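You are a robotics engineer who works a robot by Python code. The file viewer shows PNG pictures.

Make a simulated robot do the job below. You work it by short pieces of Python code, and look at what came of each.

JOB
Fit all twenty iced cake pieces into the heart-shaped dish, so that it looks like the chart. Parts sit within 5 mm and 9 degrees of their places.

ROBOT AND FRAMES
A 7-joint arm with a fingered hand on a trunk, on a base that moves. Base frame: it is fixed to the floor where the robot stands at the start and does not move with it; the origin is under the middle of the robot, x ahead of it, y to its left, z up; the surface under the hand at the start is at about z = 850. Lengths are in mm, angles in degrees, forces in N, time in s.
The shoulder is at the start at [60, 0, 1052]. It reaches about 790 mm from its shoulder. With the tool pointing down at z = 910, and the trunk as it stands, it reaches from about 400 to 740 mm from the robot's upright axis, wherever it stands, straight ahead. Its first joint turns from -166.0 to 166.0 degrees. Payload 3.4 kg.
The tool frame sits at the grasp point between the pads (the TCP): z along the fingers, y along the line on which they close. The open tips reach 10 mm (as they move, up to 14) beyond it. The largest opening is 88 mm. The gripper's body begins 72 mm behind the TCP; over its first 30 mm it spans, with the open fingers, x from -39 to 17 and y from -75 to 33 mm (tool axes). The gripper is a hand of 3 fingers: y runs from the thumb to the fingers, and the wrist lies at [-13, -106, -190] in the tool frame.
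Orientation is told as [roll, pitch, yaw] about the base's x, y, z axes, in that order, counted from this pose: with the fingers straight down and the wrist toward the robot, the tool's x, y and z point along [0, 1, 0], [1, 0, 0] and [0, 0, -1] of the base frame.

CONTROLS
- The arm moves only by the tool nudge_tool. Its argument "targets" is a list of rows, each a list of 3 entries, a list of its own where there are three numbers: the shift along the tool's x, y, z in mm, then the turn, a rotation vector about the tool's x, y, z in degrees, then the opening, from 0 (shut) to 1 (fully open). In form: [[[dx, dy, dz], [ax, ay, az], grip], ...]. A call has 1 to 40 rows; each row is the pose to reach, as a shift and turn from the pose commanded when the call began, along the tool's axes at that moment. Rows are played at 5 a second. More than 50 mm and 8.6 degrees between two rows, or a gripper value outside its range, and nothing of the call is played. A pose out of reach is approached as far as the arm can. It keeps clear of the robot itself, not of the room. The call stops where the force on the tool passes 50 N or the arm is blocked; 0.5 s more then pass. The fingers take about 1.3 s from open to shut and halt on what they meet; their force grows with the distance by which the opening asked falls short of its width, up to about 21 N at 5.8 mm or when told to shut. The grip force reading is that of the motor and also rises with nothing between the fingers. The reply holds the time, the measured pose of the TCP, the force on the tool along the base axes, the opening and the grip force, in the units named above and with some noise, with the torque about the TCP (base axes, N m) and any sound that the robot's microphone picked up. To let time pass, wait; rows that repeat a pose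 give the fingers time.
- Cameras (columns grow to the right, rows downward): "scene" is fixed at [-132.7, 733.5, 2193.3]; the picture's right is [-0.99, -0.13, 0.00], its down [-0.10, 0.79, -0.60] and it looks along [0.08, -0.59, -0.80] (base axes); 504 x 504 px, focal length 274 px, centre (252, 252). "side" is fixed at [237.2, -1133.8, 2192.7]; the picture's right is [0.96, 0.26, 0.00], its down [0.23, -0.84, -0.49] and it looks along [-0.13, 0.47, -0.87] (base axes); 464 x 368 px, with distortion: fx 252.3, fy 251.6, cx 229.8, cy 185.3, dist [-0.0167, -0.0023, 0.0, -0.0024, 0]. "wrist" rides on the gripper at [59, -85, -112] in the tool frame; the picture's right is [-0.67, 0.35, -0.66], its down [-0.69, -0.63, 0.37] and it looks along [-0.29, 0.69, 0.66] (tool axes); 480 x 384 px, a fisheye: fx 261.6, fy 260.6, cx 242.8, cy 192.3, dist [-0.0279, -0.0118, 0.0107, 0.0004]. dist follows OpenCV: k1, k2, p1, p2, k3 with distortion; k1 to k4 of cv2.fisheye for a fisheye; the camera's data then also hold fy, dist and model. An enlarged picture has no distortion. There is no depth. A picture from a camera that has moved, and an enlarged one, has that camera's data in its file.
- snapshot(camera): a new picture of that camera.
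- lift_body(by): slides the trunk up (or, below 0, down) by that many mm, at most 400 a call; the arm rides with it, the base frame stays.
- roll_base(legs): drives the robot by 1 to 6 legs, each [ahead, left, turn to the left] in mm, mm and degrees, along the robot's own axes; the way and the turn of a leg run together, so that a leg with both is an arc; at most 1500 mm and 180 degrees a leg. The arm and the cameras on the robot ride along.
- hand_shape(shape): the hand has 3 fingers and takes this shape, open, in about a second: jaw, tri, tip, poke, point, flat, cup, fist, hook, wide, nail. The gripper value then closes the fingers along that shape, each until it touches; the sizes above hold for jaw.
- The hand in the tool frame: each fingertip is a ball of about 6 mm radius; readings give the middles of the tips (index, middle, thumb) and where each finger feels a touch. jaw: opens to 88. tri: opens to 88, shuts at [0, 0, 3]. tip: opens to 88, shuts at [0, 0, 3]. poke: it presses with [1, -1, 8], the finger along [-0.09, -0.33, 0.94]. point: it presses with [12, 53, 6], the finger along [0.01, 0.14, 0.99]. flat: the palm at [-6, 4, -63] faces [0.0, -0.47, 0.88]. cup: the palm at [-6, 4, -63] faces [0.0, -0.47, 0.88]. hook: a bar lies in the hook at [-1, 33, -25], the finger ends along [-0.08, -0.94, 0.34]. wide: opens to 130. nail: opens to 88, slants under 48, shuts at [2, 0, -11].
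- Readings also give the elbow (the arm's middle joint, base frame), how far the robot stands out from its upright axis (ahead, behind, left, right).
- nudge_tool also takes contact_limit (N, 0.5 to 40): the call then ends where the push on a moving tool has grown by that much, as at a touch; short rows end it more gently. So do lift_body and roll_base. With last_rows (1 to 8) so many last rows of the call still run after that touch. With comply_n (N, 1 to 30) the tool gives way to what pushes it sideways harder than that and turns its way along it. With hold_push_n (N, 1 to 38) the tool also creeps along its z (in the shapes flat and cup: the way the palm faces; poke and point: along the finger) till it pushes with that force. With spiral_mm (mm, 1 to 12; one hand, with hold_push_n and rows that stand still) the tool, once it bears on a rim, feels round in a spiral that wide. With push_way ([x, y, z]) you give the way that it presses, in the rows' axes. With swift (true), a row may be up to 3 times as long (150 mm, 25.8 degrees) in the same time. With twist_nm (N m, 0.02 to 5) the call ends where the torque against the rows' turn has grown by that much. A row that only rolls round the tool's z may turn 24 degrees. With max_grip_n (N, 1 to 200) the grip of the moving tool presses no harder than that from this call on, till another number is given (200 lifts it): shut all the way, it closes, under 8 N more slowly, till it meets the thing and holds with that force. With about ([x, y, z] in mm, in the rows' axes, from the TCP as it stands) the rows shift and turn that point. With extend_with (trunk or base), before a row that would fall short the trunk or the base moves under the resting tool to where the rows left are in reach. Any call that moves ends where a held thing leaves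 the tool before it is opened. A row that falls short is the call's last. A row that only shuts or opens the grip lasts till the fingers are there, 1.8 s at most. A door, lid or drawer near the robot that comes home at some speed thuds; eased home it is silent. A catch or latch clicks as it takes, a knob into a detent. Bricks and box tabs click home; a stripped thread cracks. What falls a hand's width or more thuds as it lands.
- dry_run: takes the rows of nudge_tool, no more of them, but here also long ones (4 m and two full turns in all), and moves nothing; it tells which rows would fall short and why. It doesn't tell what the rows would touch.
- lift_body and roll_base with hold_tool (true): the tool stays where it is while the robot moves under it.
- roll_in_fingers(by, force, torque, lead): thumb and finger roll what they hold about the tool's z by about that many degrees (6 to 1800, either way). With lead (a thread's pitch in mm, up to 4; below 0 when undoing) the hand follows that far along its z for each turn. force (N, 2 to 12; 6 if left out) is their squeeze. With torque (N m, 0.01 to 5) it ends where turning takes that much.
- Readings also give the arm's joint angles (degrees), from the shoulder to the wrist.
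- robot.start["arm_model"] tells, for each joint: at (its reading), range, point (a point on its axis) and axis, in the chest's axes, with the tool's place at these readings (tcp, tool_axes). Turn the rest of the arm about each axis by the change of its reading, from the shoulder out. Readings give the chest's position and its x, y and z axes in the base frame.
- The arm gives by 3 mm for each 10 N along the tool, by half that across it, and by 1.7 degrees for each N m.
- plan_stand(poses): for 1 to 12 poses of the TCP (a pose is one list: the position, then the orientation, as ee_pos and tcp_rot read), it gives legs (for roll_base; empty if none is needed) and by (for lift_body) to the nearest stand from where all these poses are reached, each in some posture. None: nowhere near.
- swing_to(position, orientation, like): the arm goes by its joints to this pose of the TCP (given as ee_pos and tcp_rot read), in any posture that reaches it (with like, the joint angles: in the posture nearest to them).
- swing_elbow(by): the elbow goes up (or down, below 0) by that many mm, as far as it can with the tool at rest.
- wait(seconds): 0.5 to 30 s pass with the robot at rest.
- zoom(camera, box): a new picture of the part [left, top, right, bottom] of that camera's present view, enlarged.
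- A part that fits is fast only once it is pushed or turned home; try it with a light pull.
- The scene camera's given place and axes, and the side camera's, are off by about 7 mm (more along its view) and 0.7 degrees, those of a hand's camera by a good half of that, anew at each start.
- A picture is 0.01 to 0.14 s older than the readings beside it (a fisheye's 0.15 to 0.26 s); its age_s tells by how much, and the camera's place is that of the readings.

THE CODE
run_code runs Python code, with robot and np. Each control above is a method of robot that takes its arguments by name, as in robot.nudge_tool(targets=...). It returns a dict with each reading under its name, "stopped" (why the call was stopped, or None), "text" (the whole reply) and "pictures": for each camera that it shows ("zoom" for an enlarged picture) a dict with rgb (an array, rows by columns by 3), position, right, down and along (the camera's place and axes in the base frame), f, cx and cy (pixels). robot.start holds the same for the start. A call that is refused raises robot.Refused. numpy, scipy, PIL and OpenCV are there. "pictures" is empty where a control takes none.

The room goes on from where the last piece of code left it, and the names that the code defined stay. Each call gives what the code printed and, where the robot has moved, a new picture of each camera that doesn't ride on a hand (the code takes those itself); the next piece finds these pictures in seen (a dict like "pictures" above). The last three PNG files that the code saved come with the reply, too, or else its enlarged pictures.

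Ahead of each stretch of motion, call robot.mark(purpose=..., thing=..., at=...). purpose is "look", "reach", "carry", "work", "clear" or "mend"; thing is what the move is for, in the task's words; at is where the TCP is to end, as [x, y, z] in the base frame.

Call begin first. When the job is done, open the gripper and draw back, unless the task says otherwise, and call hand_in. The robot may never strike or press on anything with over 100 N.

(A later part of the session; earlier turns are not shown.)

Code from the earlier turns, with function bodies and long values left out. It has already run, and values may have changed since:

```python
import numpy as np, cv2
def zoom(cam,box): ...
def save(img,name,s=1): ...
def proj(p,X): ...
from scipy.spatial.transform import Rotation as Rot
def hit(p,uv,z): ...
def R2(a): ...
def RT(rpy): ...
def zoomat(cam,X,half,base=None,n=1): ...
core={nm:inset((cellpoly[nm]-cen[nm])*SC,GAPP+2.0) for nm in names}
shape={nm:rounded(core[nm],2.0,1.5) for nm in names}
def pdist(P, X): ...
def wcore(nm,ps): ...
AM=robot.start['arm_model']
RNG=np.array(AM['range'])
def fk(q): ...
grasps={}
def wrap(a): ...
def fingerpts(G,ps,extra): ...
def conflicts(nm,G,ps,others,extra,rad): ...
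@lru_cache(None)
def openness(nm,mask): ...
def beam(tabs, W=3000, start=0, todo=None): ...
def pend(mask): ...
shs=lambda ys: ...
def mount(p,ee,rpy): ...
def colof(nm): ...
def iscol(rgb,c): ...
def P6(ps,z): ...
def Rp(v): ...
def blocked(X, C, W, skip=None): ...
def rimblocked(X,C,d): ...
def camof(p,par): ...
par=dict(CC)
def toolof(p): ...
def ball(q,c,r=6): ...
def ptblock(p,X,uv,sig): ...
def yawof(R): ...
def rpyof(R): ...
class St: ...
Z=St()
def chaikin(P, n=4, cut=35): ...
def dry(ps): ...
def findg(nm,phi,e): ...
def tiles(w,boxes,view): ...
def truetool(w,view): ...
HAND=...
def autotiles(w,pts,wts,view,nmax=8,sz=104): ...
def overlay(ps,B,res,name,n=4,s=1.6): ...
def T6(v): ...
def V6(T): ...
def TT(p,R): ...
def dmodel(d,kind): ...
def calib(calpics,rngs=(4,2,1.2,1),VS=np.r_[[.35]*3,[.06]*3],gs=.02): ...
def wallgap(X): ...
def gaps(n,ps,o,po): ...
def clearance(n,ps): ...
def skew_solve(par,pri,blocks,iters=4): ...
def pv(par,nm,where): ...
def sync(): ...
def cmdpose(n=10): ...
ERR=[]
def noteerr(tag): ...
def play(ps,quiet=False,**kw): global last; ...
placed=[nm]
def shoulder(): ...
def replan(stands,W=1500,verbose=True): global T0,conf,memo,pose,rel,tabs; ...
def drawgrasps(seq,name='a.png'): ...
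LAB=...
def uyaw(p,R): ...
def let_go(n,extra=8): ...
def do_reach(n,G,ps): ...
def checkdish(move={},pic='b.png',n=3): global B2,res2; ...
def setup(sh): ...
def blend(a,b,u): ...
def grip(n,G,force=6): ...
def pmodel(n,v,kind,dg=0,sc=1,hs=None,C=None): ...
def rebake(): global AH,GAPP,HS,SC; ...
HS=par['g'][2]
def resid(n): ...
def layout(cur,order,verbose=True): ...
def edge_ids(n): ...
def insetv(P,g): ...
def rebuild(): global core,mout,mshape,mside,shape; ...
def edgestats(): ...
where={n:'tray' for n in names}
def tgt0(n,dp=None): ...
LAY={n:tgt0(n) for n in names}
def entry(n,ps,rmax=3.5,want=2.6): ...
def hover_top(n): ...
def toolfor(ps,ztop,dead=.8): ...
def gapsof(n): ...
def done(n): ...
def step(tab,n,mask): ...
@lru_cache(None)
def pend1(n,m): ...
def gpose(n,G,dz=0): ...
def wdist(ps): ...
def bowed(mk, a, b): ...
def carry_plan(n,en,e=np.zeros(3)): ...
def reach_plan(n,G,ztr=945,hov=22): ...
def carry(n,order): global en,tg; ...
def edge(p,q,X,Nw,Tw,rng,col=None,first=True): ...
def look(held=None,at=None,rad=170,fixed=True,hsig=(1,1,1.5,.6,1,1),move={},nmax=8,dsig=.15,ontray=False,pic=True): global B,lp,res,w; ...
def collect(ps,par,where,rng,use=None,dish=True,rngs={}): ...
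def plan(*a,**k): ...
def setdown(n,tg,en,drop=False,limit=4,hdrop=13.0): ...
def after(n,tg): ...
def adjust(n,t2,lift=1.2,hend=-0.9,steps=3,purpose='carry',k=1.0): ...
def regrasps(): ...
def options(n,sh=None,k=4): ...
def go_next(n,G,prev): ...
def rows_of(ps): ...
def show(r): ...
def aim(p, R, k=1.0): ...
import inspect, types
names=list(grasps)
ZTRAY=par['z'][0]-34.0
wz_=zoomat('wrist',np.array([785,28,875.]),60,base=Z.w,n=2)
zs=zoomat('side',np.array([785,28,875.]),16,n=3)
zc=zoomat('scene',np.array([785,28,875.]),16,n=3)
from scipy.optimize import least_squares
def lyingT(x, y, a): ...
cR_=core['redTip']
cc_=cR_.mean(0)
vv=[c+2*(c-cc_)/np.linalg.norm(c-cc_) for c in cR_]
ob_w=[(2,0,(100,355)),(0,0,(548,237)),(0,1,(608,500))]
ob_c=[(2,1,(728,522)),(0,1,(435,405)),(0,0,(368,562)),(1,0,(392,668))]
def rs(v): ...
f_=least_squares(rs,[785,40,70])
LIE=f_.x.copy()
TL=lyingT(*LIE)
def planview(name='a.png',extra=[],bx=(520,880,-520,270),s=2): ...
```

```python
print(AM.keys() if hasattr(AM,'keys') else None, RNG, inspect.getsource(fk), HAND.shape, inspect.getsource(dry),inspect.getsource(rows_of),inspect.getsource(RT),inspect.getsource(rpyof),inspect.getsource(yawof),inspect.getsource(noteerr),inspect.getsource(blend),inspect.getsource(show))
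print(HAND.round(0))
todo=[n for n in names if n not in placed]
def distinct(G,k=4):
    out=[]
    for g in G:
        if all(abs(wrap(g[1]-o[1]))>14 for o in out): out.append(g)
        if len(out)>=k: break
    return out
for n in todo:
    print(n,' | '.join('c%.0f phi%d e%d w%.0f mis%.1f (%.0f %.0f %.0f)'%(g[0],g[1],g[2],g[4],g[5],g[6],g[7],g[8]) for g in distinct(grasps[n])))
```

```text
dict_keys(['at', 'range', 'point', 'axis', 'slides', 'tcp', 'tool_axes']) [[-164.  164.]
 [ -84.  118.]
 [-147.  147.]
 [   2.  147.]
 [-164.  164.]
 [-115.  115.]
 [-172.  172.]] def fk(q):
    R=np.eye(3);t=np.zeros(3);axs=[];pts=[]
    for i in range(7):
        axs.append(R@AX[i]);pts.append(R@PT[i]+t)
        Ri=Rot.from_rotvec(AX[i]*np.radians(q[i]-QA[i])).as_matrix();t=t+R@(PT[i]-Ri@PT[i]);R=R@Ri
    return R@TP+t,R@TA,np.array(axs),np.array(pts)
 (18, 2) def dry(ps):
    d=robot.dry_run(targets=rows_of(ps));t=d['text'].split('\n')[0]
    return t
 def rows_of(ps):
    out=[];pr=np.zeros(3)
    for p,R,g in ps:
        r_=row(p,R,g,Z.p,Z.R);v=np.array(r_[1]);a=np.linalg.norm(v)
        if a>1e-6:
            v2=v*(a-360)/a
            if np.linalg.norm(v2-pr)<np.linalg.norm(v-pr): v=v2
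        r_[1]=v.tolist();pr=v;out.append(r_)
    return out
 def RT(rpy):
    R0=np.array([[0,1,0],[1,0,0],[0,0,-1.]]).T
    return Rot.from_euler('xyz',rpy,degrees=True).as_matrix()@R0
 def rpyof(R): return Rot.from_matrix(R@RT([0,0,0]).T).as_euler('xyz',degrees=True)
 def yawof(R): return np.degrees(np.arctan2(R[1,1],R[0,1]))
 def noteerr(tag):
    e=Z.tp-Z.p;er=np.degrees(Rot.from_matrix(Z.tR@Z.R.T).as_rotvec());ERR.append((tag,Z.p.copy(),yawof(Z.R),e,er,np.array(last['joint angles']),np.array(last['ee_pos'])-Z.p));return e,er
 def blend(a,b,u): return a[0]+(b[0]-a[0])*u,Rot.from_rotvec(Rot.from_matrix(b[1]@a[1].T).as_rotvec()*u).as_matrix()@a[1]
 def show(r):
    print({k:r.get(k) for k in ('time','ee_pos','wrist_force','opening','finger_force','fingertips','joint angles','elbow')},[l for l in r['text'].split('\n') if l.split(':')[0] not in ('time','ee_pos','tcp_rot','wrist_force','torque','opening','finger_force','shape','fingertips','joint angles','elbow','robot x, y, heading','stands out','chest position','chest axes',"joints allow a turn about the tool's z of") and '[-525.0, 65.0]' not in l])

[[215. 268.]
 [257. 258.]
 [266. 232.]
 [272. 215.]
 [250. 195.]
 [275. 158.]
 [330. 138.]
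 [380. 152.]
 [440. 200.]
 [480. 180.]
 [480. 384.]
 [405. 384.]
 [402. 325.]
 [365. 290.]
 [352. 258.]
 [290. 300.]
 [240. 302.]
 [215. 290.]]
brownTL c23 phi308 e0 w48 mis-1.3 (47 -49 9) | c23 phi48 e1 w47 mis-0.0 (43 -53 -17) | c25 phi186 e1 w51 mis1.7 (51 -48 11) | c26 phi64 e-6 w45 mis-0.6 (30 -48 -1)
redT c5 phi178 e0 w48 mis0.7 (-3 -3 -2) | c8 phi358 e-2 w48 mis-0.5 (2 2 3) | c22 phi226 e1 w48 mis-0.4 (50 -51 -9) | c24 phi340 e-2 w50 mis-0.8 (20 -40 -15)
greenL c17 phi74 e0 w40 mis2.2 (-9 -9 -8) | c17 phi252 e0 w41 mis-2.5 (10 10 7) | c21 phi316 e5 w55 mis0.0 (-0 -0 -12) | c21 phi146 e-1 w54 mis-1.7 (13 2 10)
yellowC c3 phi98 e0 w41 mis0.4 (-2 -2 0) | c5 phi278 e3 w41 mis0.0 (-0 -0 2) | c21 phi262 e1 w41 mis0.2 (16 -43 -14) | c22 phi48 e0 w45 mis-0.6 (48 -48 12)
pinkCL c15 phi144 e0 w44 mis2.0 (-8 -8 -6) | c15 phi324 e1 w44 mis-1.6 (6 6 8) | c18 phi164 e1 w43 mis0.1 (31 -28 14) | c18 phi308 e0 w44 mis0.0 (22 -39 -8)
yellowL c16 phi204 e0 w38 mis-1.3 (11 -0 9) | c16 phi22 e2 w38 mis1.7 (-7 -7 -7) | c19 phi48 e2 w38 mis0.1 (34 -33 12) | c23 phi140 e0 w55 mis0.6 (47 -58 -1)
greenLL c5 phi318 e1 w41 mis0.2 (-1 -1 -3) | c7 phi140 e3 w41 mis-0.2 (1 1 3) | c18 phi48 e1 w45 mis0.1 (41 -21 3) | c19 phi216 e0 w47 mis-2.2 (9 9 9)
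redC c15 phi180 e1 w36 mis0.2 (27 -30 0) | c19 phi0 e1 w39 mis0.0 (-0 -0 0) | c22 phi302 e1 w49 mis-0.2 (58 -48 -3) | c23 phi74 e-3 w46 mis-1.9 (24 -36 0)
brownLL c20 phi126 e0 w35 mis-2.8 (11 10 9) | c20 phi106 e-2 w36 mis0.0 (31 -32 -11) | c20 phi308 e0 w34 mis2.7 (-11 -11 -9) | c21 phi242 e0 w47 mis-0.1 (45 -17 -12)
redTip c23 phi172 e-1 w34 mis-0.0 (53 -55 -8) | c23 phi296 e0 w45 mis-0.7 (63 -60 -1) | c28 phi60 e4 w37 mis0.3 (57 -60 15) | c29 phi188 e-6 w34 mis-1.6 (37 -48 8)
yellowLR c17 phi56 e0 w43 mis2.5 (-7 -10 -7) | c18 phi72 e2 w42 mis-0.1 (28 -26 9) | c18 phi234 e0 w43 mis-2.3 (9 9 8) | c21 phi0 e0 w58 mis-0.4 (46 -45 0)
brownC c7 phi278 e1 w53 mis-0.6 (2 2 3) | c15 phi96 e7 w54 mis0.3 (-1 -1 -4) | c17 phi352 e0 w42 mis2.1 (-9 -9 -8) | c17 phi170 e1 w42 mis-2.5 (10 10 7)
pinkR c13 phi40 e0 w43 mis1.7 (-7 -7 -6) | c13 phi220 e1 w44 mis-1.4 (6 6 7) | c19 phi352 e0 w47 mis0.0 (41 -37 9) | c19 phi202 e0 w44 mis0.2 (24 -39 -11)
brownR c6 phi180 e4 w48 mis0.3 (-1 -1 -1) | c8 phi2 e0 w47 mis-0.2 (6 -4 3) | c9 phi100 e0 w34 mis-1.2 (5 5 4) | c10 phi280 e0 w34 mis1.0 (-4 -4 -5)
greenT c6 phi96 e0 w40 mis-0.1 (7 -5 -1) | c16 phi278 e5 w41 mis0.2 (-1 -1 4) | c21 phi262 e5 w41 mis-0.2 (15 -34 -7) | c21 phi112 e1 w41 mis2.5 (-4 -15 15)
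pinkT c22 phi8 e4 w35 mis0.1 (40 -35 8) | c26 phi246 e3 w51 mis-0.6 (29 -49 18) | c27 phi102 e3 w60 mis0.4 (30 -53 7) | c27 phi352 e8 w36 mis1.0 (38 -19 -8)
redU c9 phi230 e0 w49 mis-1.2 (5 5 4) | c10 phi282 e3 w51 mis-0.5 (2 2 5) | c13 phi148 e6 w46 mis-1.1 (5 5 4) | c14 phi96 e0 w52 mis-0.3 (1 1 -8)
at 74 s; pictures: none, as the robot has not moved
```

```python
def plan3(pts,R1,g1,turn=(0,1),gr=(0,1),v=40,w=7.5,v0=10,v1=5,acc=11,hold=2):
    P=chaikin([Z.p]+list(pts));s=np.r_[0,np.cumsum(np.linalg.norm(np.diff(P,axis=0),axis=1))];L=s[-1]
    ss=np.linspace(0,L,600);X=np.stack([np.interp(ss,s,P[:,k]) for k in range(3)],1)
    rv=Rot.from_matrix(R1@Z.R.T).as_rotvec()
    def ramp(a):
        u=np.clip((ss-a[0])/max(L-a[0]-a[1],1e-6),0,1);return .6*u+.4*u*u*(3-2*u)
    u=ramp(turn);ug=ramp(gr);vel=np.minimum(v,np.minimum(np.sqrt(v0**2+2*acc*ss),np.sqrt(v1**2+2*acc*(L-ss))))
    dt=np.maximum(np.diff(ss)/vel[1:],np.diff(u)*np.degrees(np.linalg.norm(rv))/w);T=np.r_[0,np.cumsum(dt)];n=max(1,int(np.ceil(T[-1])))
    out=[(np.array([np.interp(t,T,X[:,k]) for k in range(3)]),Rot.from_rotvec(rv*np.interp(t,T,u)).as_matrix()@Z.R,Z.g+(g1-Z.g)*np.interp(t,T,ug)) for t in np.arange(1,n+1)*T[-1]/n]
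    return out+[out[-1]]*hold
def Fgrip(al=28,gam=4,D=16.5,dep=11.5):
    c=cR_[0];e1=(cR_[1]-c)/np.linalg.norm(cR_[1]-c);e2=(cR_[2]-c)/np.linalg.norm(cR_[2]-c);b=(e1+e2)/np.linalg.norm(e1+e2);p=(e1-e2)/np.linalg.norm(e1-e2);ha=np.arccos(b@e1)
    M=np.r_[c-b*2/np.sin(ha)+D*b,-dep];y=np.r_[p,0];z=np.r_[b,0]*np.cos(np.radians(al))-np.array([0,0,1])*np.sin(np.radians(al));R=np.c_[np.cross(y,z),y,z]
    R=R@Rot.from_euler('z',gam,degrees=True).as_matrix()
    return TT(M-3*z,R),np.r_[b,0],2*(D*np.sin(ha)+6)/np.cos(ha)-12
FG,bF,wF=Fgrip();TG=TL@FG;print('grasp',TG[:3,3].round(1),rpyof(TG[:3,:3]).round(1),wF)
def tipdist(T_tool,T_piece,h):
    out=[]
    for q in ([5.2,h,3],[-9,h,3],[0,-h,3]):
        x=(np.linalg.inv(T_piece)@T_tool@np.r_[q,1])[:3];out.append((round(float(pdist(cR_,x[None,:2])[0]-8),1),round(x[2],1)))
    return out
print(tipdist(TG,TL,wF/2+6))
for h in (wF/2+6,wF/2+12):
    for q in ([5.2,h,3],[-9,h,3],[0,-h,3]):
        x=(TG@np.r_[q,1])[:3];print(x.round(1),{o:round(float(pdist(wcore(o,par[o]),x[None,:2])[0]-8),1) for o in ('pinkR','redT','brownC')})
bw=TL[:3,:3]@bF;hp=TG[:3,3]-32*bw
ps=plan3([np.r_[hp[:2]*.8+Z.p[:2]*.2,940],hp],TG[:3,:3],(wF+12)/88,turn=(0,8));print(len(ps),dry(ps+[(TG[:3,3],TG[:3,:3],.3)]))
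# the end pose
def standT(xy,th,lean):
    T=T6(np.r_[xy,th,par['z'][0],0,0]);ax=T[:3,:3]@np.r_[-1,1,0]/2**.5;piv=(T@np.r_[cR_[2]+np.array([-1,-1])*1.4/2**.5,-34,1])[:3]
    R=Rot.from_rotvec(ax*np.radians(lean)).as_matrix()
    if (R@T[:3,:3]@np.r_[bF])[2]>0: R=R.T
    return TT(piv-R@piv,R)@T
TS=standT([700,-88],-130,5);TE=TS@FG;print('end',TE[:3,3].round(1),rpyof(TE[:3,:3]).round(1),'tilt',np.degrees(np.arccos(-TE[2,2])))
d=robot.dry_run(targets=rows_of(ps+[(TG[:3,3],TG[:3,:3],.3),(TG[:3,3]+[0,0,60],TG[:3,:3],.3),(TE[:3,3]+[0,0,50],TE[:3,:3],.3),(TE[:3,3],TE[:3,:3],.3)]));print(d['text'])
```

```text
grasp [781.2  38.5 883. ] [-28.8  11.8   1. ] 22.158661807535623
[(-0.7, np.float64(-8.0)), (1.9, np.float64(-20.5)), (-0.3, np.float64(-10.4))]
[796.8  41.8 874.5] {'pinkR': 21.3, 'redT': 35.0, 'brownC': 58.1}
[798.5  29.4 881.2] {'pinkR': 9.0, 'redT': 42.8, 'brownC': 54.0}
[764.   36.7 883.9] {'pinkR': 31.9, 'redT': 14.0, 'brownC': 26.6}
[802.7  42.  873.3] {'pinkR': 19.5, 'redT': 40.4, 'brownC': 63.4}
[804.3  29.5 880. ] {'pinkR': 7.2, 'redT': 47.6, 'brownC': 59.3}
[758.1  36.6 885.1] {'pinkR': 36.3, 'redT': 10.8, 'brownC': 21.8}
10 every row is in reach
end [707.5 -99.8 881.1] [57.   4.5 16.4] tilt 57.148827026426424
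every row is in reach
fingertips at the last pose, as now bent (base frame): [[728.0, -88.0, 882.0], [729.0, -95.0, 869.0], [684.0, -104.0, 881.0]]
at 74 s; pictures: scene, side
```

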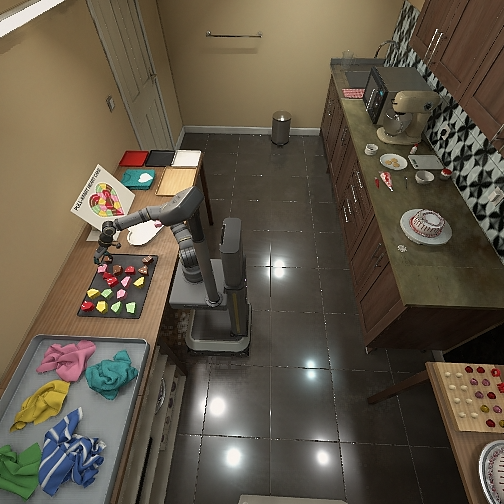

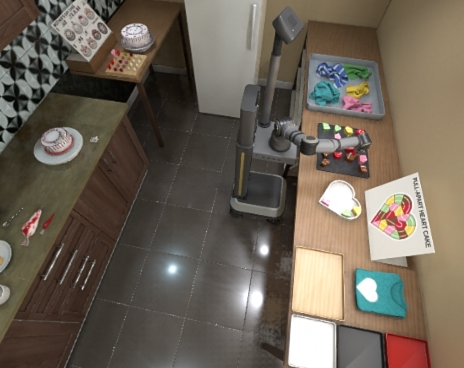

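```python
robot.mark(purpose='mend',thing=LAB['redTip'],at=TG[:3,3].round().tolist())
e0=np.array([1.2,0,.2])
ps=plan3([np.r_[hp[:2]*.8+Z.p[:2]*.2,940],hp-e0],TG[:3,:3],(wF+13)/88,turn=(0,8))
r=play(ps)
look();print(noteerr('pickhover'))
def wire(T,nm='redTip'):
    E=shape[nm][0][::3];return [(T@np.c_[E,np.full(len(E),-h_),np.ones(len(E))].T).T[:,:3] for h_ in (0.3,HS)]
def showwire(T,name='b.png',cams=('wrist','side','scene'),nm='redTip'):
    c=(T@np.r_[0,0,-17,1])[:3];ims=[]
    for cam in cams:
        if cam=='wrist': z=zoomat('wrist',c,70,base=Z.w,n=1);z['view']=Z.view
        else: z=zoomat(cam,c,14,n=2)
        q=camof(z,par);im=cv2.resize(np.ascontiguousarray(z['rgb']),None,fx=1.3,fy=1.3,interpolation=cv2.INTER_CUBIC)
        for X in wire(T,nm):
            for u,v in proj(q,X)*1.3: cv2.circle(im,(int(u),int(v)),1,(0,255,255),-1)
        ims.append(np.pad(im,((0,660-im.shape[0]),(0,0),(0,0))))
    save(np.hstack(ims),name)
showwire(TL)
```

```text
{'time': 75.7, 'ee_pos': [784.6, 39.6, 913.0], 'wrist_force': [0.1, -0.4, 0.1], 'opening': 34.7, 'finger_force': 0.1, 'fingertips': [[5.5, 22.9, 2.7], [-8.9, 23.1, 3.8], [-0.5, -24.2, 3.3]], 'joint angles': [18.6, 48.1, 49.3, 84.1, -77.9, 65.6, 45.6], 'elbow': [482.8, -66.1, 1209.0]} ['mean force: [0.27, 0.04, 0.01]', 'trunk travel left (down, up): [-524.0, 66.0]']
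tool [787.67  38.36 915.11] [-28.44  11.84   1.36] -cmd [ 0.1  -0.71  1.22] [0.35 0.07 0.33] -ee [ 3.1 -1.2  2.1] -cam [ 0.9 -1.2  2.3] sd [0.11 0.12 0.1 ] dish [-0.06 -0.02  0.01] 91/91 9/9 38/38
(array([ 0.09729772, -0.70579284,  1.21946589]), array([0.34068097, 0.07666699, 0.25455961]))
at 76 s; pictures: scene, side, a.png, b.png
```

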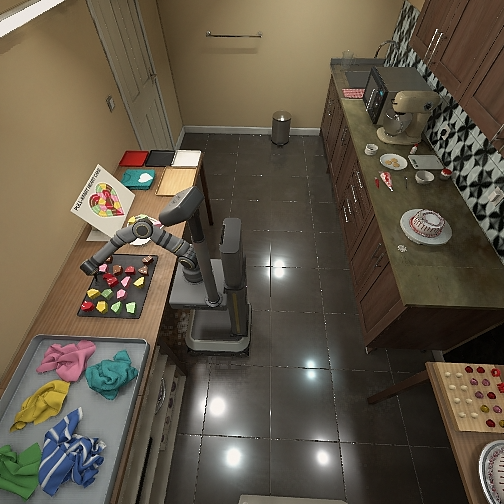

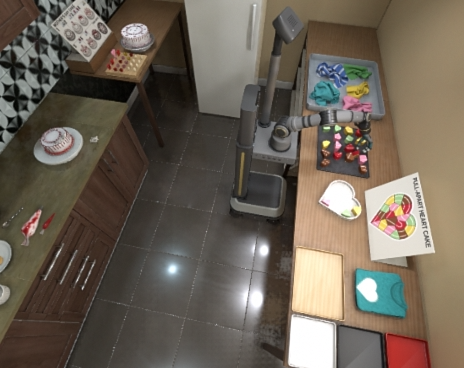

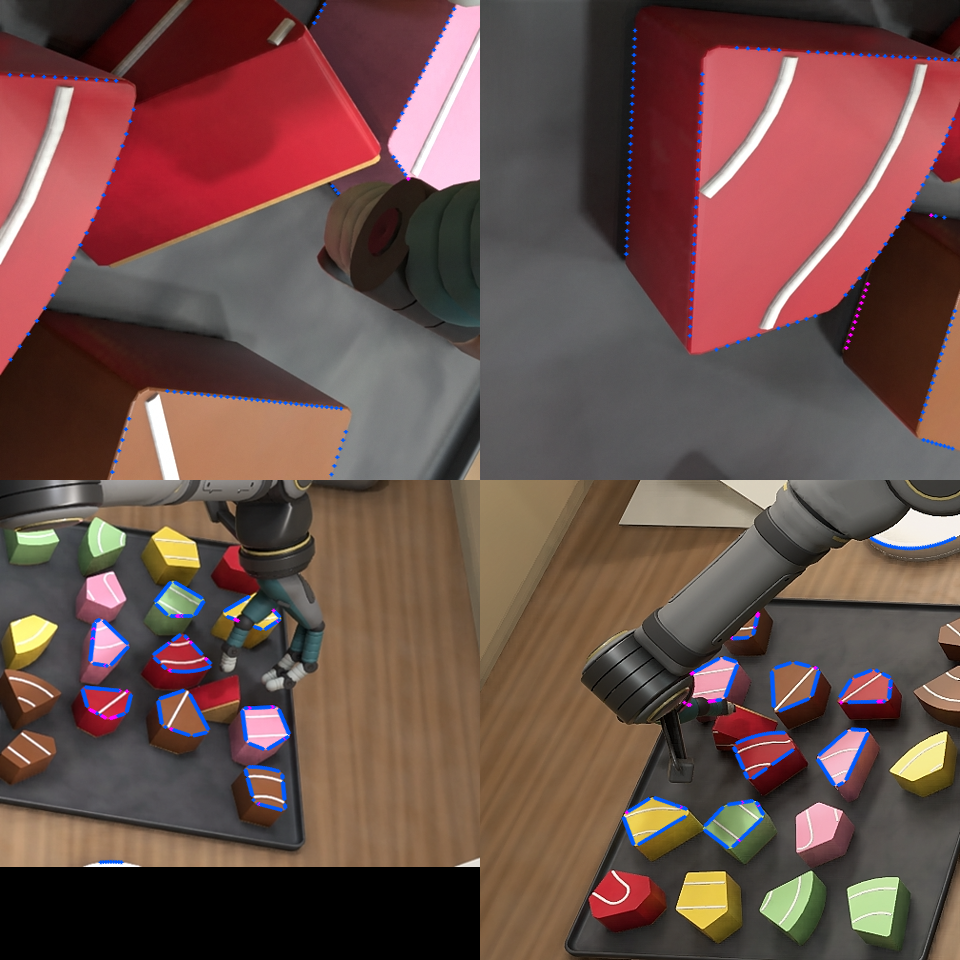

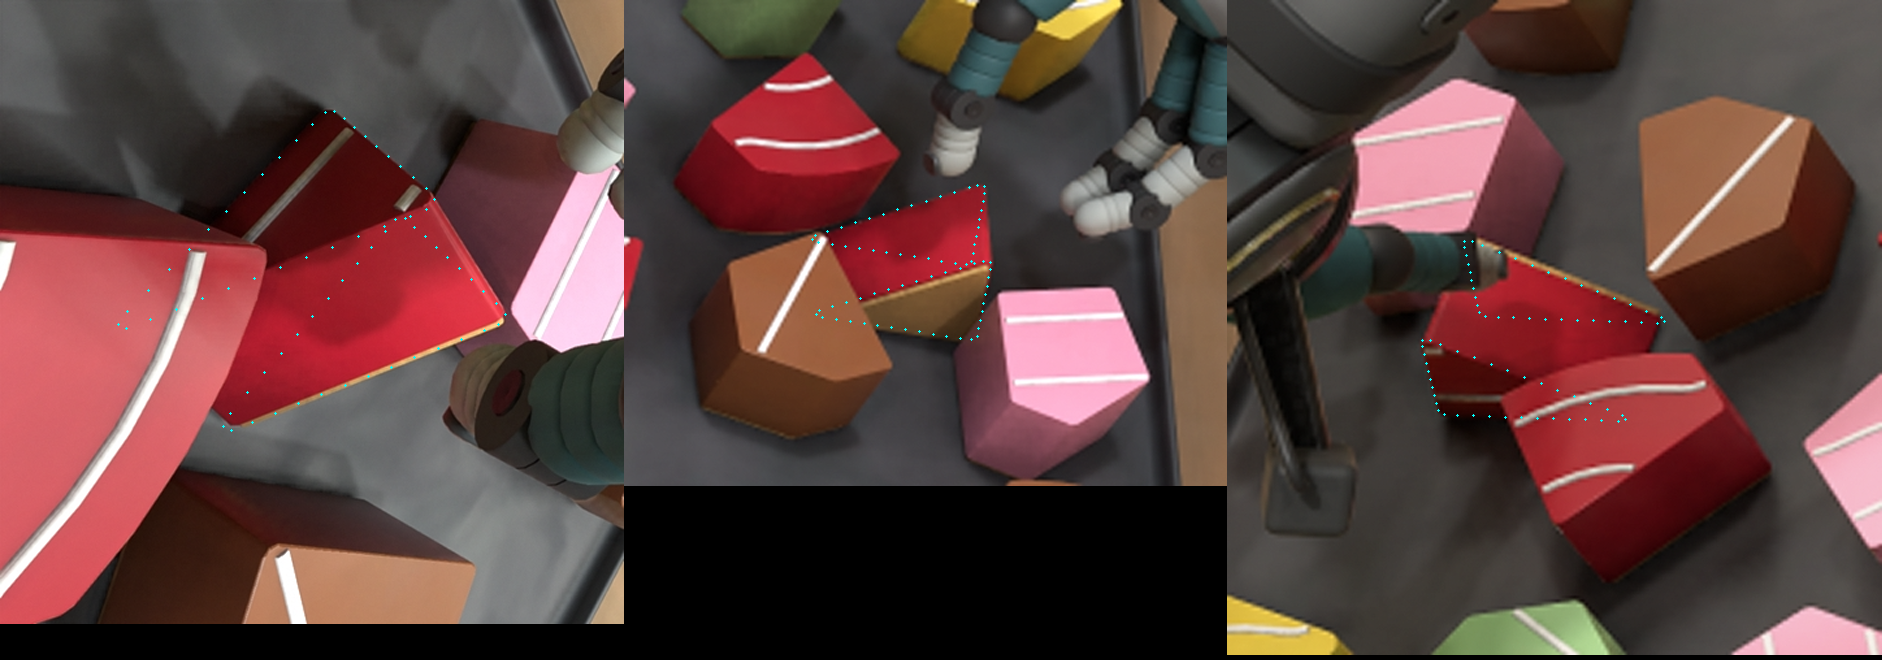

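```python
e,er=ERR[-1][3],ERR[-1][4]
gp=TG[:3,3]-np.array([.5,-.5,.9]);gR=Rot.from_rotvec(-np.radians(er)).as_matrix()@TG[:3,:3]
ps=[blend((Z.p,Z.R),(gp,gR),u)+(Z.g,) for u in (.25,.55,.8,.95,1)]
r=play(ps,contact_limit=3)
if not r['stopped']:
    r=play([(Z.p,Z.R,0.0)],max_grip_n=4)
    print(r['text'])
    look();print(noteerr('grasp'));showwire(TL)
```

```text
{'time': 77.5, 'ee_pos': [780.9, 40.5, 882.5], 'wrist_force': [-0.2, 0.5, 0.0], 'opening': 34.7, 'finger_force': 0.0, 'fingertips': [[5.5, 22.9, 2.7], [-8.9, 23.1, 3.8], [-0.5, -24.2, 3.3]], 'joint angles': [17.9, 50.4, 47.9, 86.9, -81.6, 64.0, 50.4], 'elbow': [489.8, -62.2, 1200.6]} ['trunk travel left (down, up): [-524.0, 66.0]']
{'time': 78.9, 'ee_pos': [780.8, 40.5, 882.9], 'wrist_force': [-1.0, -0.1, 1.0], 'opening': 16.7, 'finger_force': 4.0, 'fingertips': [[5.2, 14.2, 3.0], [-9.4, 10.7, 3.3], [0.1, -16.3, 2.3]], 'joint angles': [17.9, 50.3, 47.9, 86.9, -81.6, 64.0, 50.4], 'elbow': [492.3, -64.6, 1199.7]} ['mean force: [0.05, -0.11, 0.22]', 'touch: [[6.2, 10.2, 5.5], [-6.7, 7.6, 7.3], [1.1, -11.8, 5.8]]', 'trunk travel left (down, up): [-524.0, 66.0]']
time: 78.9
ee_pos: [780.8, 40.5, 882.9]
tcp_rot: [-29.0, 11.9, 1.0]
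wrist_force: [-1.0, -0.1, 1.0]
mean force: [0.05, -0.11, 0.22]
torque: [0.01, -0.02, -0.01]
opening: 16.7
finger_force: 4.0
shape: jaw
fingertips: [[5.2, 14.2, 3.0], [-9.4, 10.7, 3.3], [0.1, -16.3, 2.3]]
touch: [[6.2, 10.2, 5.5], [-6.7, 7.6, 7.3], [1.1, -11.8, 5.8]]
joint angles: [17.9, 50.3, 47.9, 86.9, -81.6, 64.0, 50.4]
elbow: [492.3, -64.6, 1199.7]
joints allow a turn about the tool's z of: [80.0, -90.0]
trunk travel left (down, up): [-524.0, 66.0]
robot x, y, heading: [214.0, -46.3, 4.8]
stands out: [619.0, 279.0, 264.0, 268.0]
chest position: [216.2, -43.3, 1051.4]
chest axes: [[0.9967, 0.0812, 0.0001], [-0.0812, 0.9967, -0.0006], [-0.0002, 0.0006, 1.0]]
tool [780.86  39.84 882.32] [-29.11  11.77   1.17] -cmd [0.13 0.89 0.22] [0.03 0.08 0.46] -ee [ 0.1 -0.7 -0.6] -cam [ 0.2 -1.7  0.4] sd [0.09 0.11 0.09] dish [-0.01 -0.01  0.  ] 78/78 9/9 33/33
(array([0.13058529, 0.88778301, 0.22247206]), array([0.03024725, 0.07821949, 0.45130912]))
at 79 s; pictures: scene, side, a.png, b.png
```

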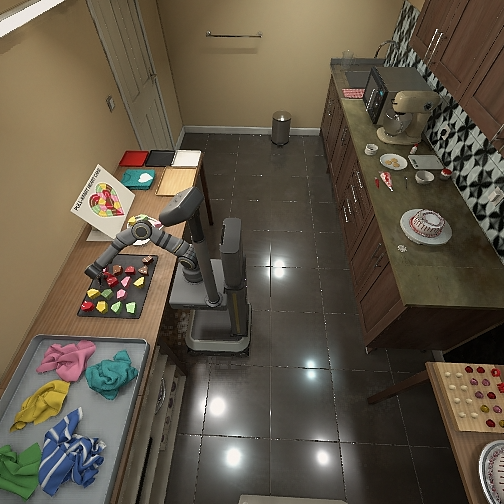

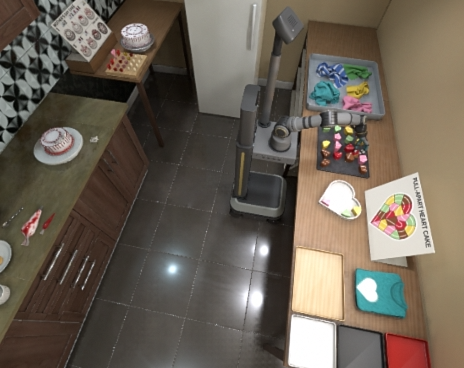

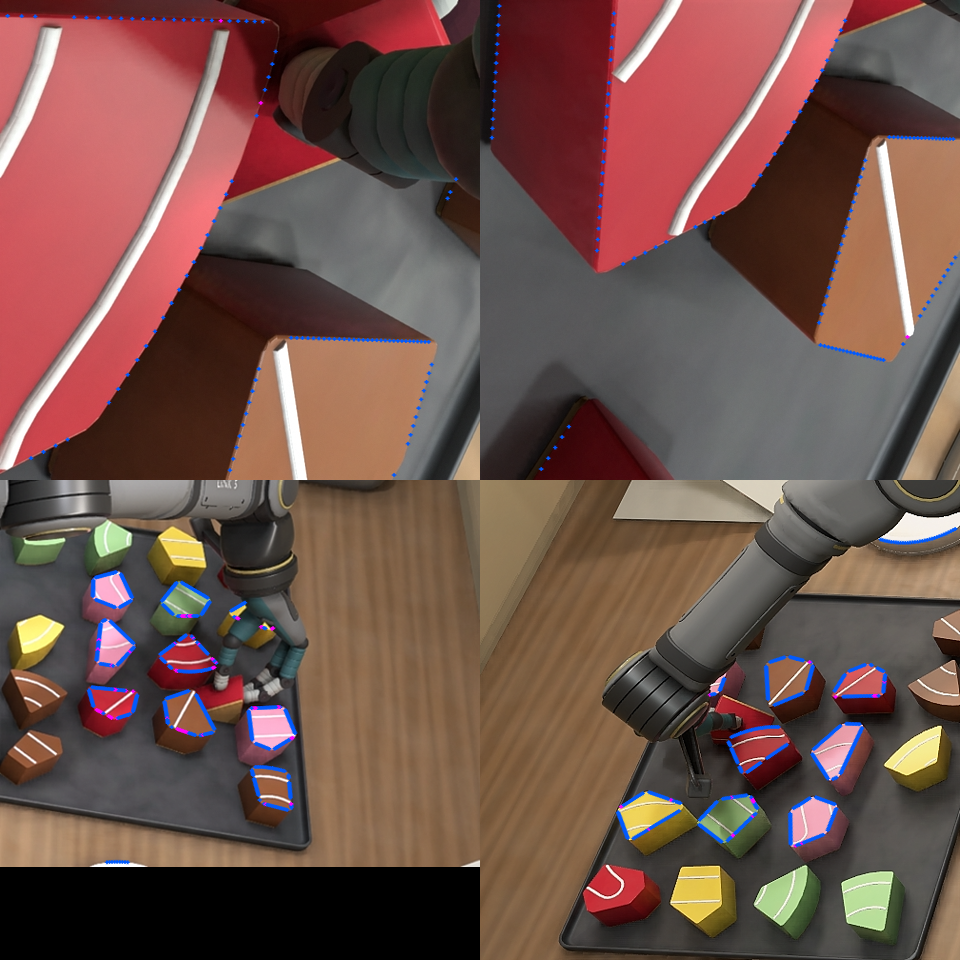

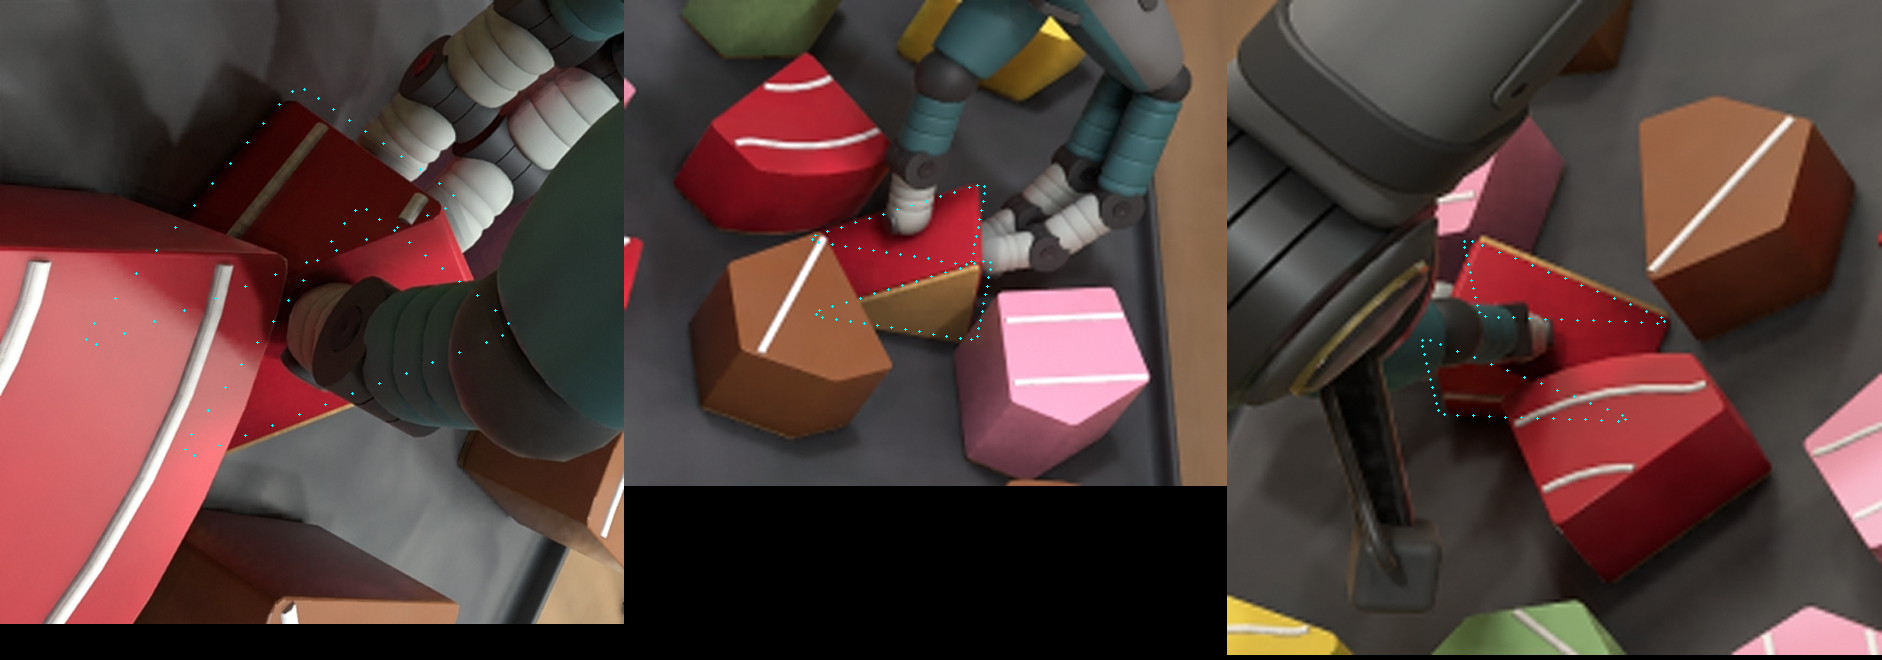

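```python
bx=[150,110,330,290]
za=zoom('wrist',bx)['rgb']
robot.mark(purpose='mend',thing=LAB['redTip'],at=(Z.p+[0,0,7]).round().tolist())
r=play([(Z.p+[0,0,h_],Z.R,0.0) for h_ in (2.5,5.5,7,7,7)])
zb=zoom('wrist',bx)['rgb'];r2=robot.snapshot(camera='wrist');print(r2.get('time'),r2.get('opening'))
zc_=zoom('wrist',bx)['rgb']
save(np.hstack([za,zb,zc_]),'a.png',1.2)
```

```text
{'time': 80.0, 'ee_pos': [781.3, 39.0, 887.1], 'wrist_force': [0.7, -0.6, 0.4], 'opening': 14.8, 'finger_force': 3.9, 'fingertips': [[4.9, 12.8, 2.9], [-9.6, 10.0, 2.7], [0.3, -15.4, 2.0]], 'joint angles': [18.1, 49.8, 48.2, 86.5, -80.9, 64.3, 49.4], 'elbow': [485.6, -61.3, 1203.3]} ['mean force: [0.05, -0.19, -0.31]', 'touch: [[5.9, 8.7, 4.5], [-8.8, 4.9, 5.0], [1.8, -10.7, 3.6]]', 'trunk travel left (down, up): [-524.0, 66.0]']
None None
at 80 s; pictures: scene, side, a.png
```

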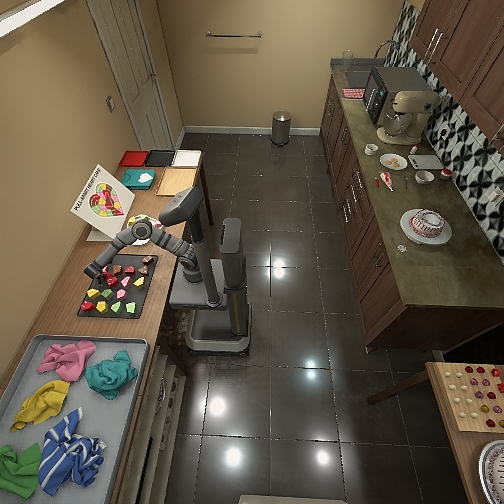

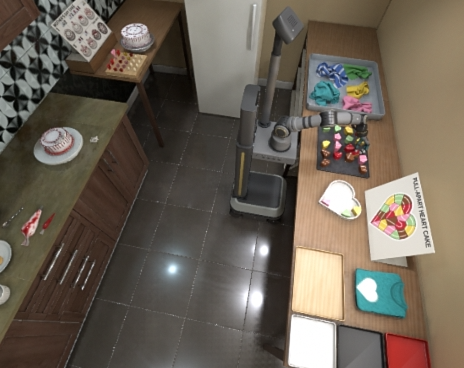

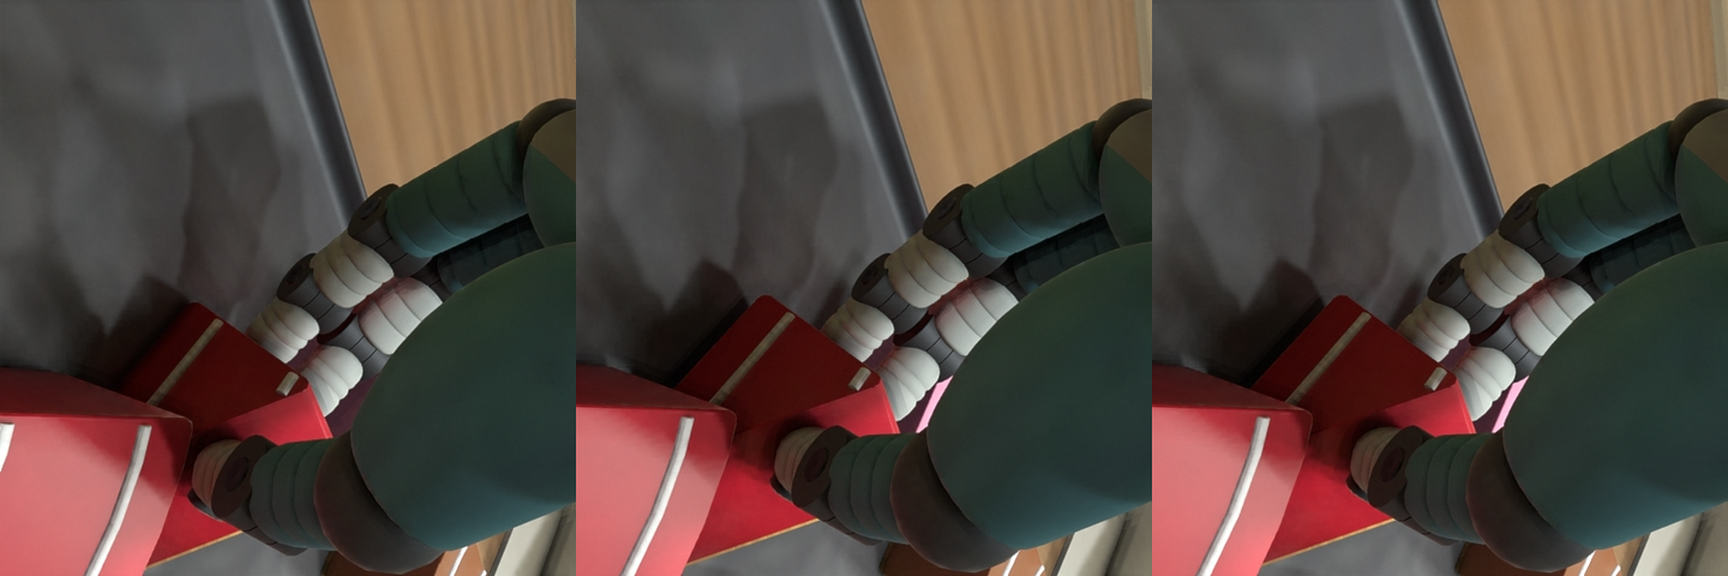

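```python
r=robot.wait(seconds=1.5);last=r;show(r)
zd=zoom('wrist',bx)['rgb']
save(np.hstack([zb,zd,np.clip(128+2*(zd.astype(int)-zb),0,255)]),'a.png',1.2)
```

```text
{'time': 81.5, 'ee_pos': [781.3, 39.0, 887.1], 'wrist_force': [-1.1, -1.1, 0.0], 'opening': 13.9, 'finger_force': 3.5, 'fingertips': [[5.0, 12.1, 3.6], [-8.8, 9.0, 3.0], [0.0, -13.7, 2.2]], 'joint angles': [18.1, 49.8, 48.2, 86.5, -80.9, 64.3, 49.4], 'elbow': [485.6, -61.3, 1203.3]} ['mean force: [0.04, -0.1, -0.31]', 'touch: [[5.7, 8.2, 4.8], -, [1.7, -10.4, 4.0]]', 'trunk travel left (down, up): [-524.0, 66.0]']
at 82 s; pictures: scene, side, a.png
```

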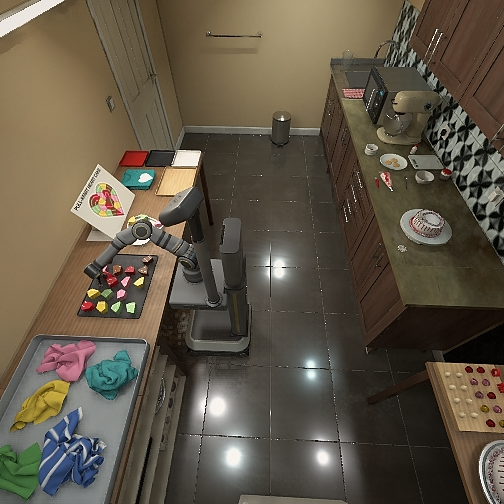

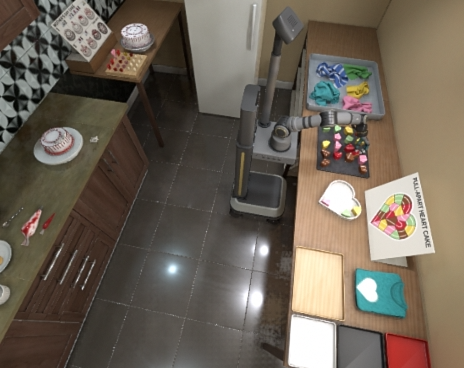

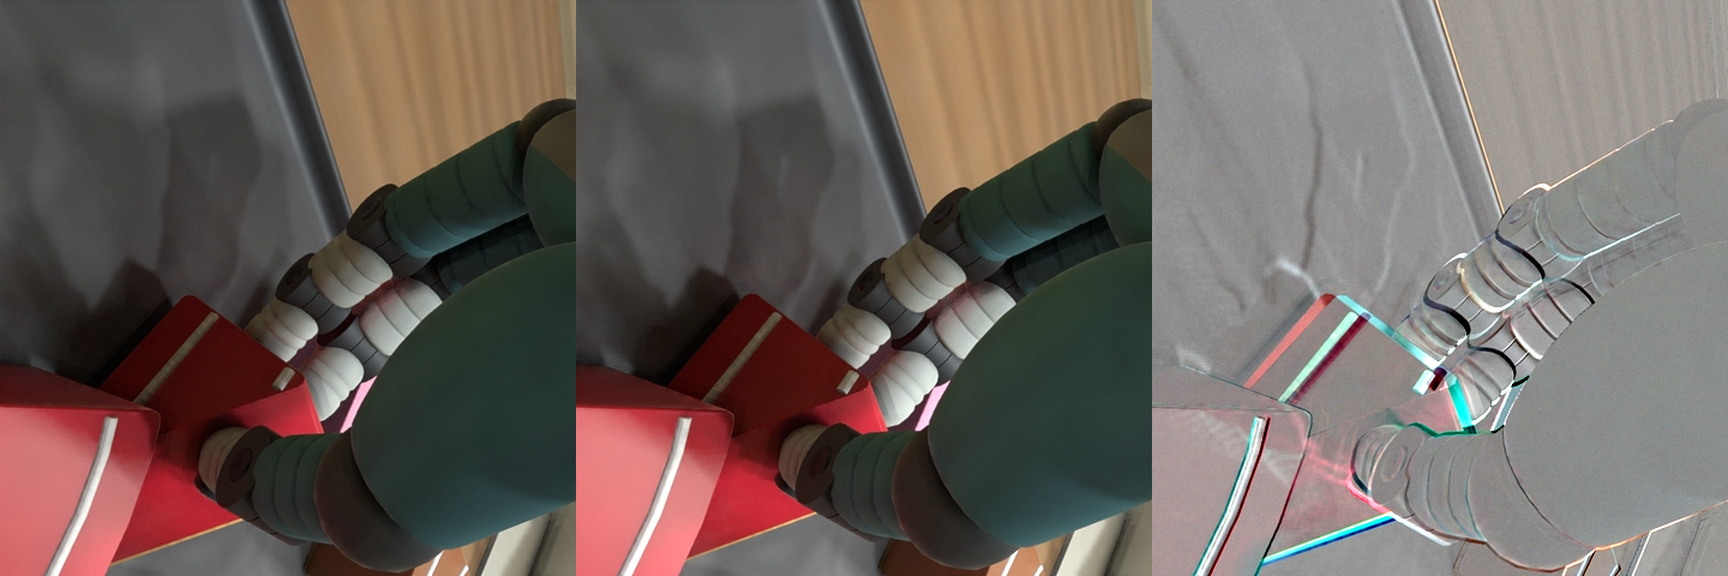

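```python
TS=standT([700,-93],-130,4);TE=TS@FG;pe=TE[:3,3]
ps=plan3([np.r_[781,37,938.],np.r_[pe[0]+8,pe[1]+6,942.],pe+[0,0,11]],TE[:3,:3],0.0,turn=(26,10),v=40,w=8.2,v0=10,v1=5,acc=12,hold=1)
Ti=np.linalg.inv(FG);Ti[:3,3]+=5*(Ti[:3,:3]@bF);pts3=np.vstack([np.c_[shape['redTip'][0][::4],np.full(len(shape['redTip'][0][::4]),-h_)] for h_ in (0,11,22,34)])
for p_,R_,g_ in ps:
    X=pts3@(R_@Ti[:3,:3]).T+R_@Ti[:3,3]+p_
    cl_=min(np.hypot(np.maximum(pdist(wcore(o,par[o]),X[:,:2])-2,0),np.maximum(X[:,2]-889,0)).min() for o in ('pinkR','brownC','redT','redC','brownR'))
    print(p_.round(0),round(X[:,2].min()),round(cl_,1),end=' | ')
print(len(ps),dry(ps))
```

```text
[781.  38. 904.] 871 2.1 | [778.  31. 925.] 891 1.9 | [770.  15. 934.] 897 7.8 | [763.  -0. 937.] 899 9.5 | [757. -14. 939.] 899 10.0 | [750. -27. 940.] 899 10.1 | [744. -40. 940.] 900 10.7 | [738. -52. 941.] 901 12.4 | [732. -65. 941.] 903 17.5 | [725. -79. 940.] 905 25.4 | [718. -92. 934.] 902 32.3 | [ 712. -101.  920.] 890 35.7 | [ 709. -104.  901.] 875 35.5 | [ 707. -105.  892.] 865 36.0 | [ 707. -105.  892.] 865 36.0 | 15 every row is in reach
at 82 s; pictures: scene, side
```

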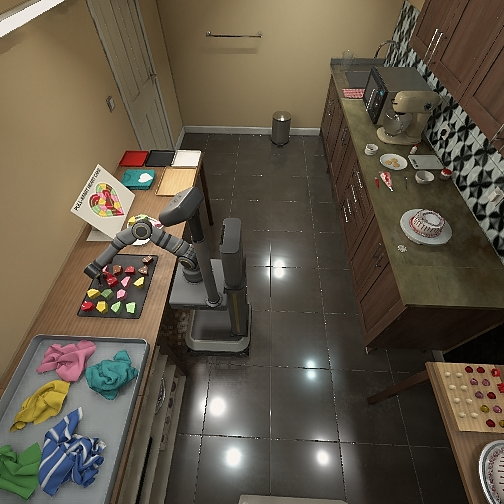

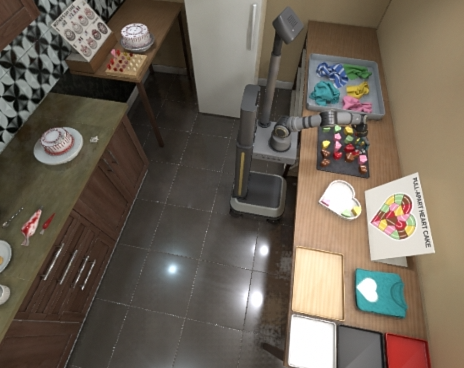

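```python
ps=plan3([np.r_[780.3,39.5,926.],np.r_[779,38,948.],np.r_[pe[0]+8,pe[1]+6,944.],pe+[0,0,10]],TE[:3,:3],0.0,turn=(36,10),v=40,w=8.2,v0=10,v1=5,acc=12,hold=2)
for p_,R_,g_ in ps[:5]:
    X=pts3@(R_@Ti[:3,:3]).T+R_@Ti[:3,3]+p_
    print(p_.round(0),round(min(np.hypot(np.maximum(pdist(wcore(o,par[o]),X[:,:2])-2,0),np.maximum(X[:,2]-889,0)).min() for o in ('pinkR','brownC','redT')),1),end=' | ')
d=dry(ps);print(len(ps),d)
if 'every' in d:
    robot.mark(purpose='mend',thing=LAB['redTip'],at=pe.round().tolist())
    r=play(ps)
    w=robot.snapshot(camera='wrist')['pictures']['wrist'];Z.w=w
    zs=zoomat('side',pe,22,n=1);zc=zoomat('scene',pe,22,n=1)
    save(w['rgb'],'a.png',2);save(zs['rgb'],'b.png',1.6);save(zc['rgb'],'c.png',1.6)
```

```text
[781.  39. 904.] 1.2 | [780.  39. 930.] 9.0 | [773.  26. 944.] 18.9 | [766.   9. 946.] 18.5 | [758.  -7. 946.] 17.4 | 16 every row is in reach
{'time': 82.5, 'ee_pos': [780.8, 40.1, 910.6], 'wrist_force': [0.2, -0.3, 0.8], 'opening': 3.2, 'finger_force': 0.1, 'fingertips': [[5.5, 6.1, 3.1], [-9.0, 3.5, 3.1], [1.2, -8.6, 2.3]], 'joint angles': [19.2, 47.3, 49.6, 86.2, -78.1, 65.3, 47.0], 'elbow': [480.6, -67.0, 1211.3]} ['trunk travel left (down, up): [-524.0, 66.0]', 'stopped in row 3: the held thing left the tool; the commanded pose is now the measured one']
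at 83 s; pictures: scene, side, a.png, b.png, c.png
```

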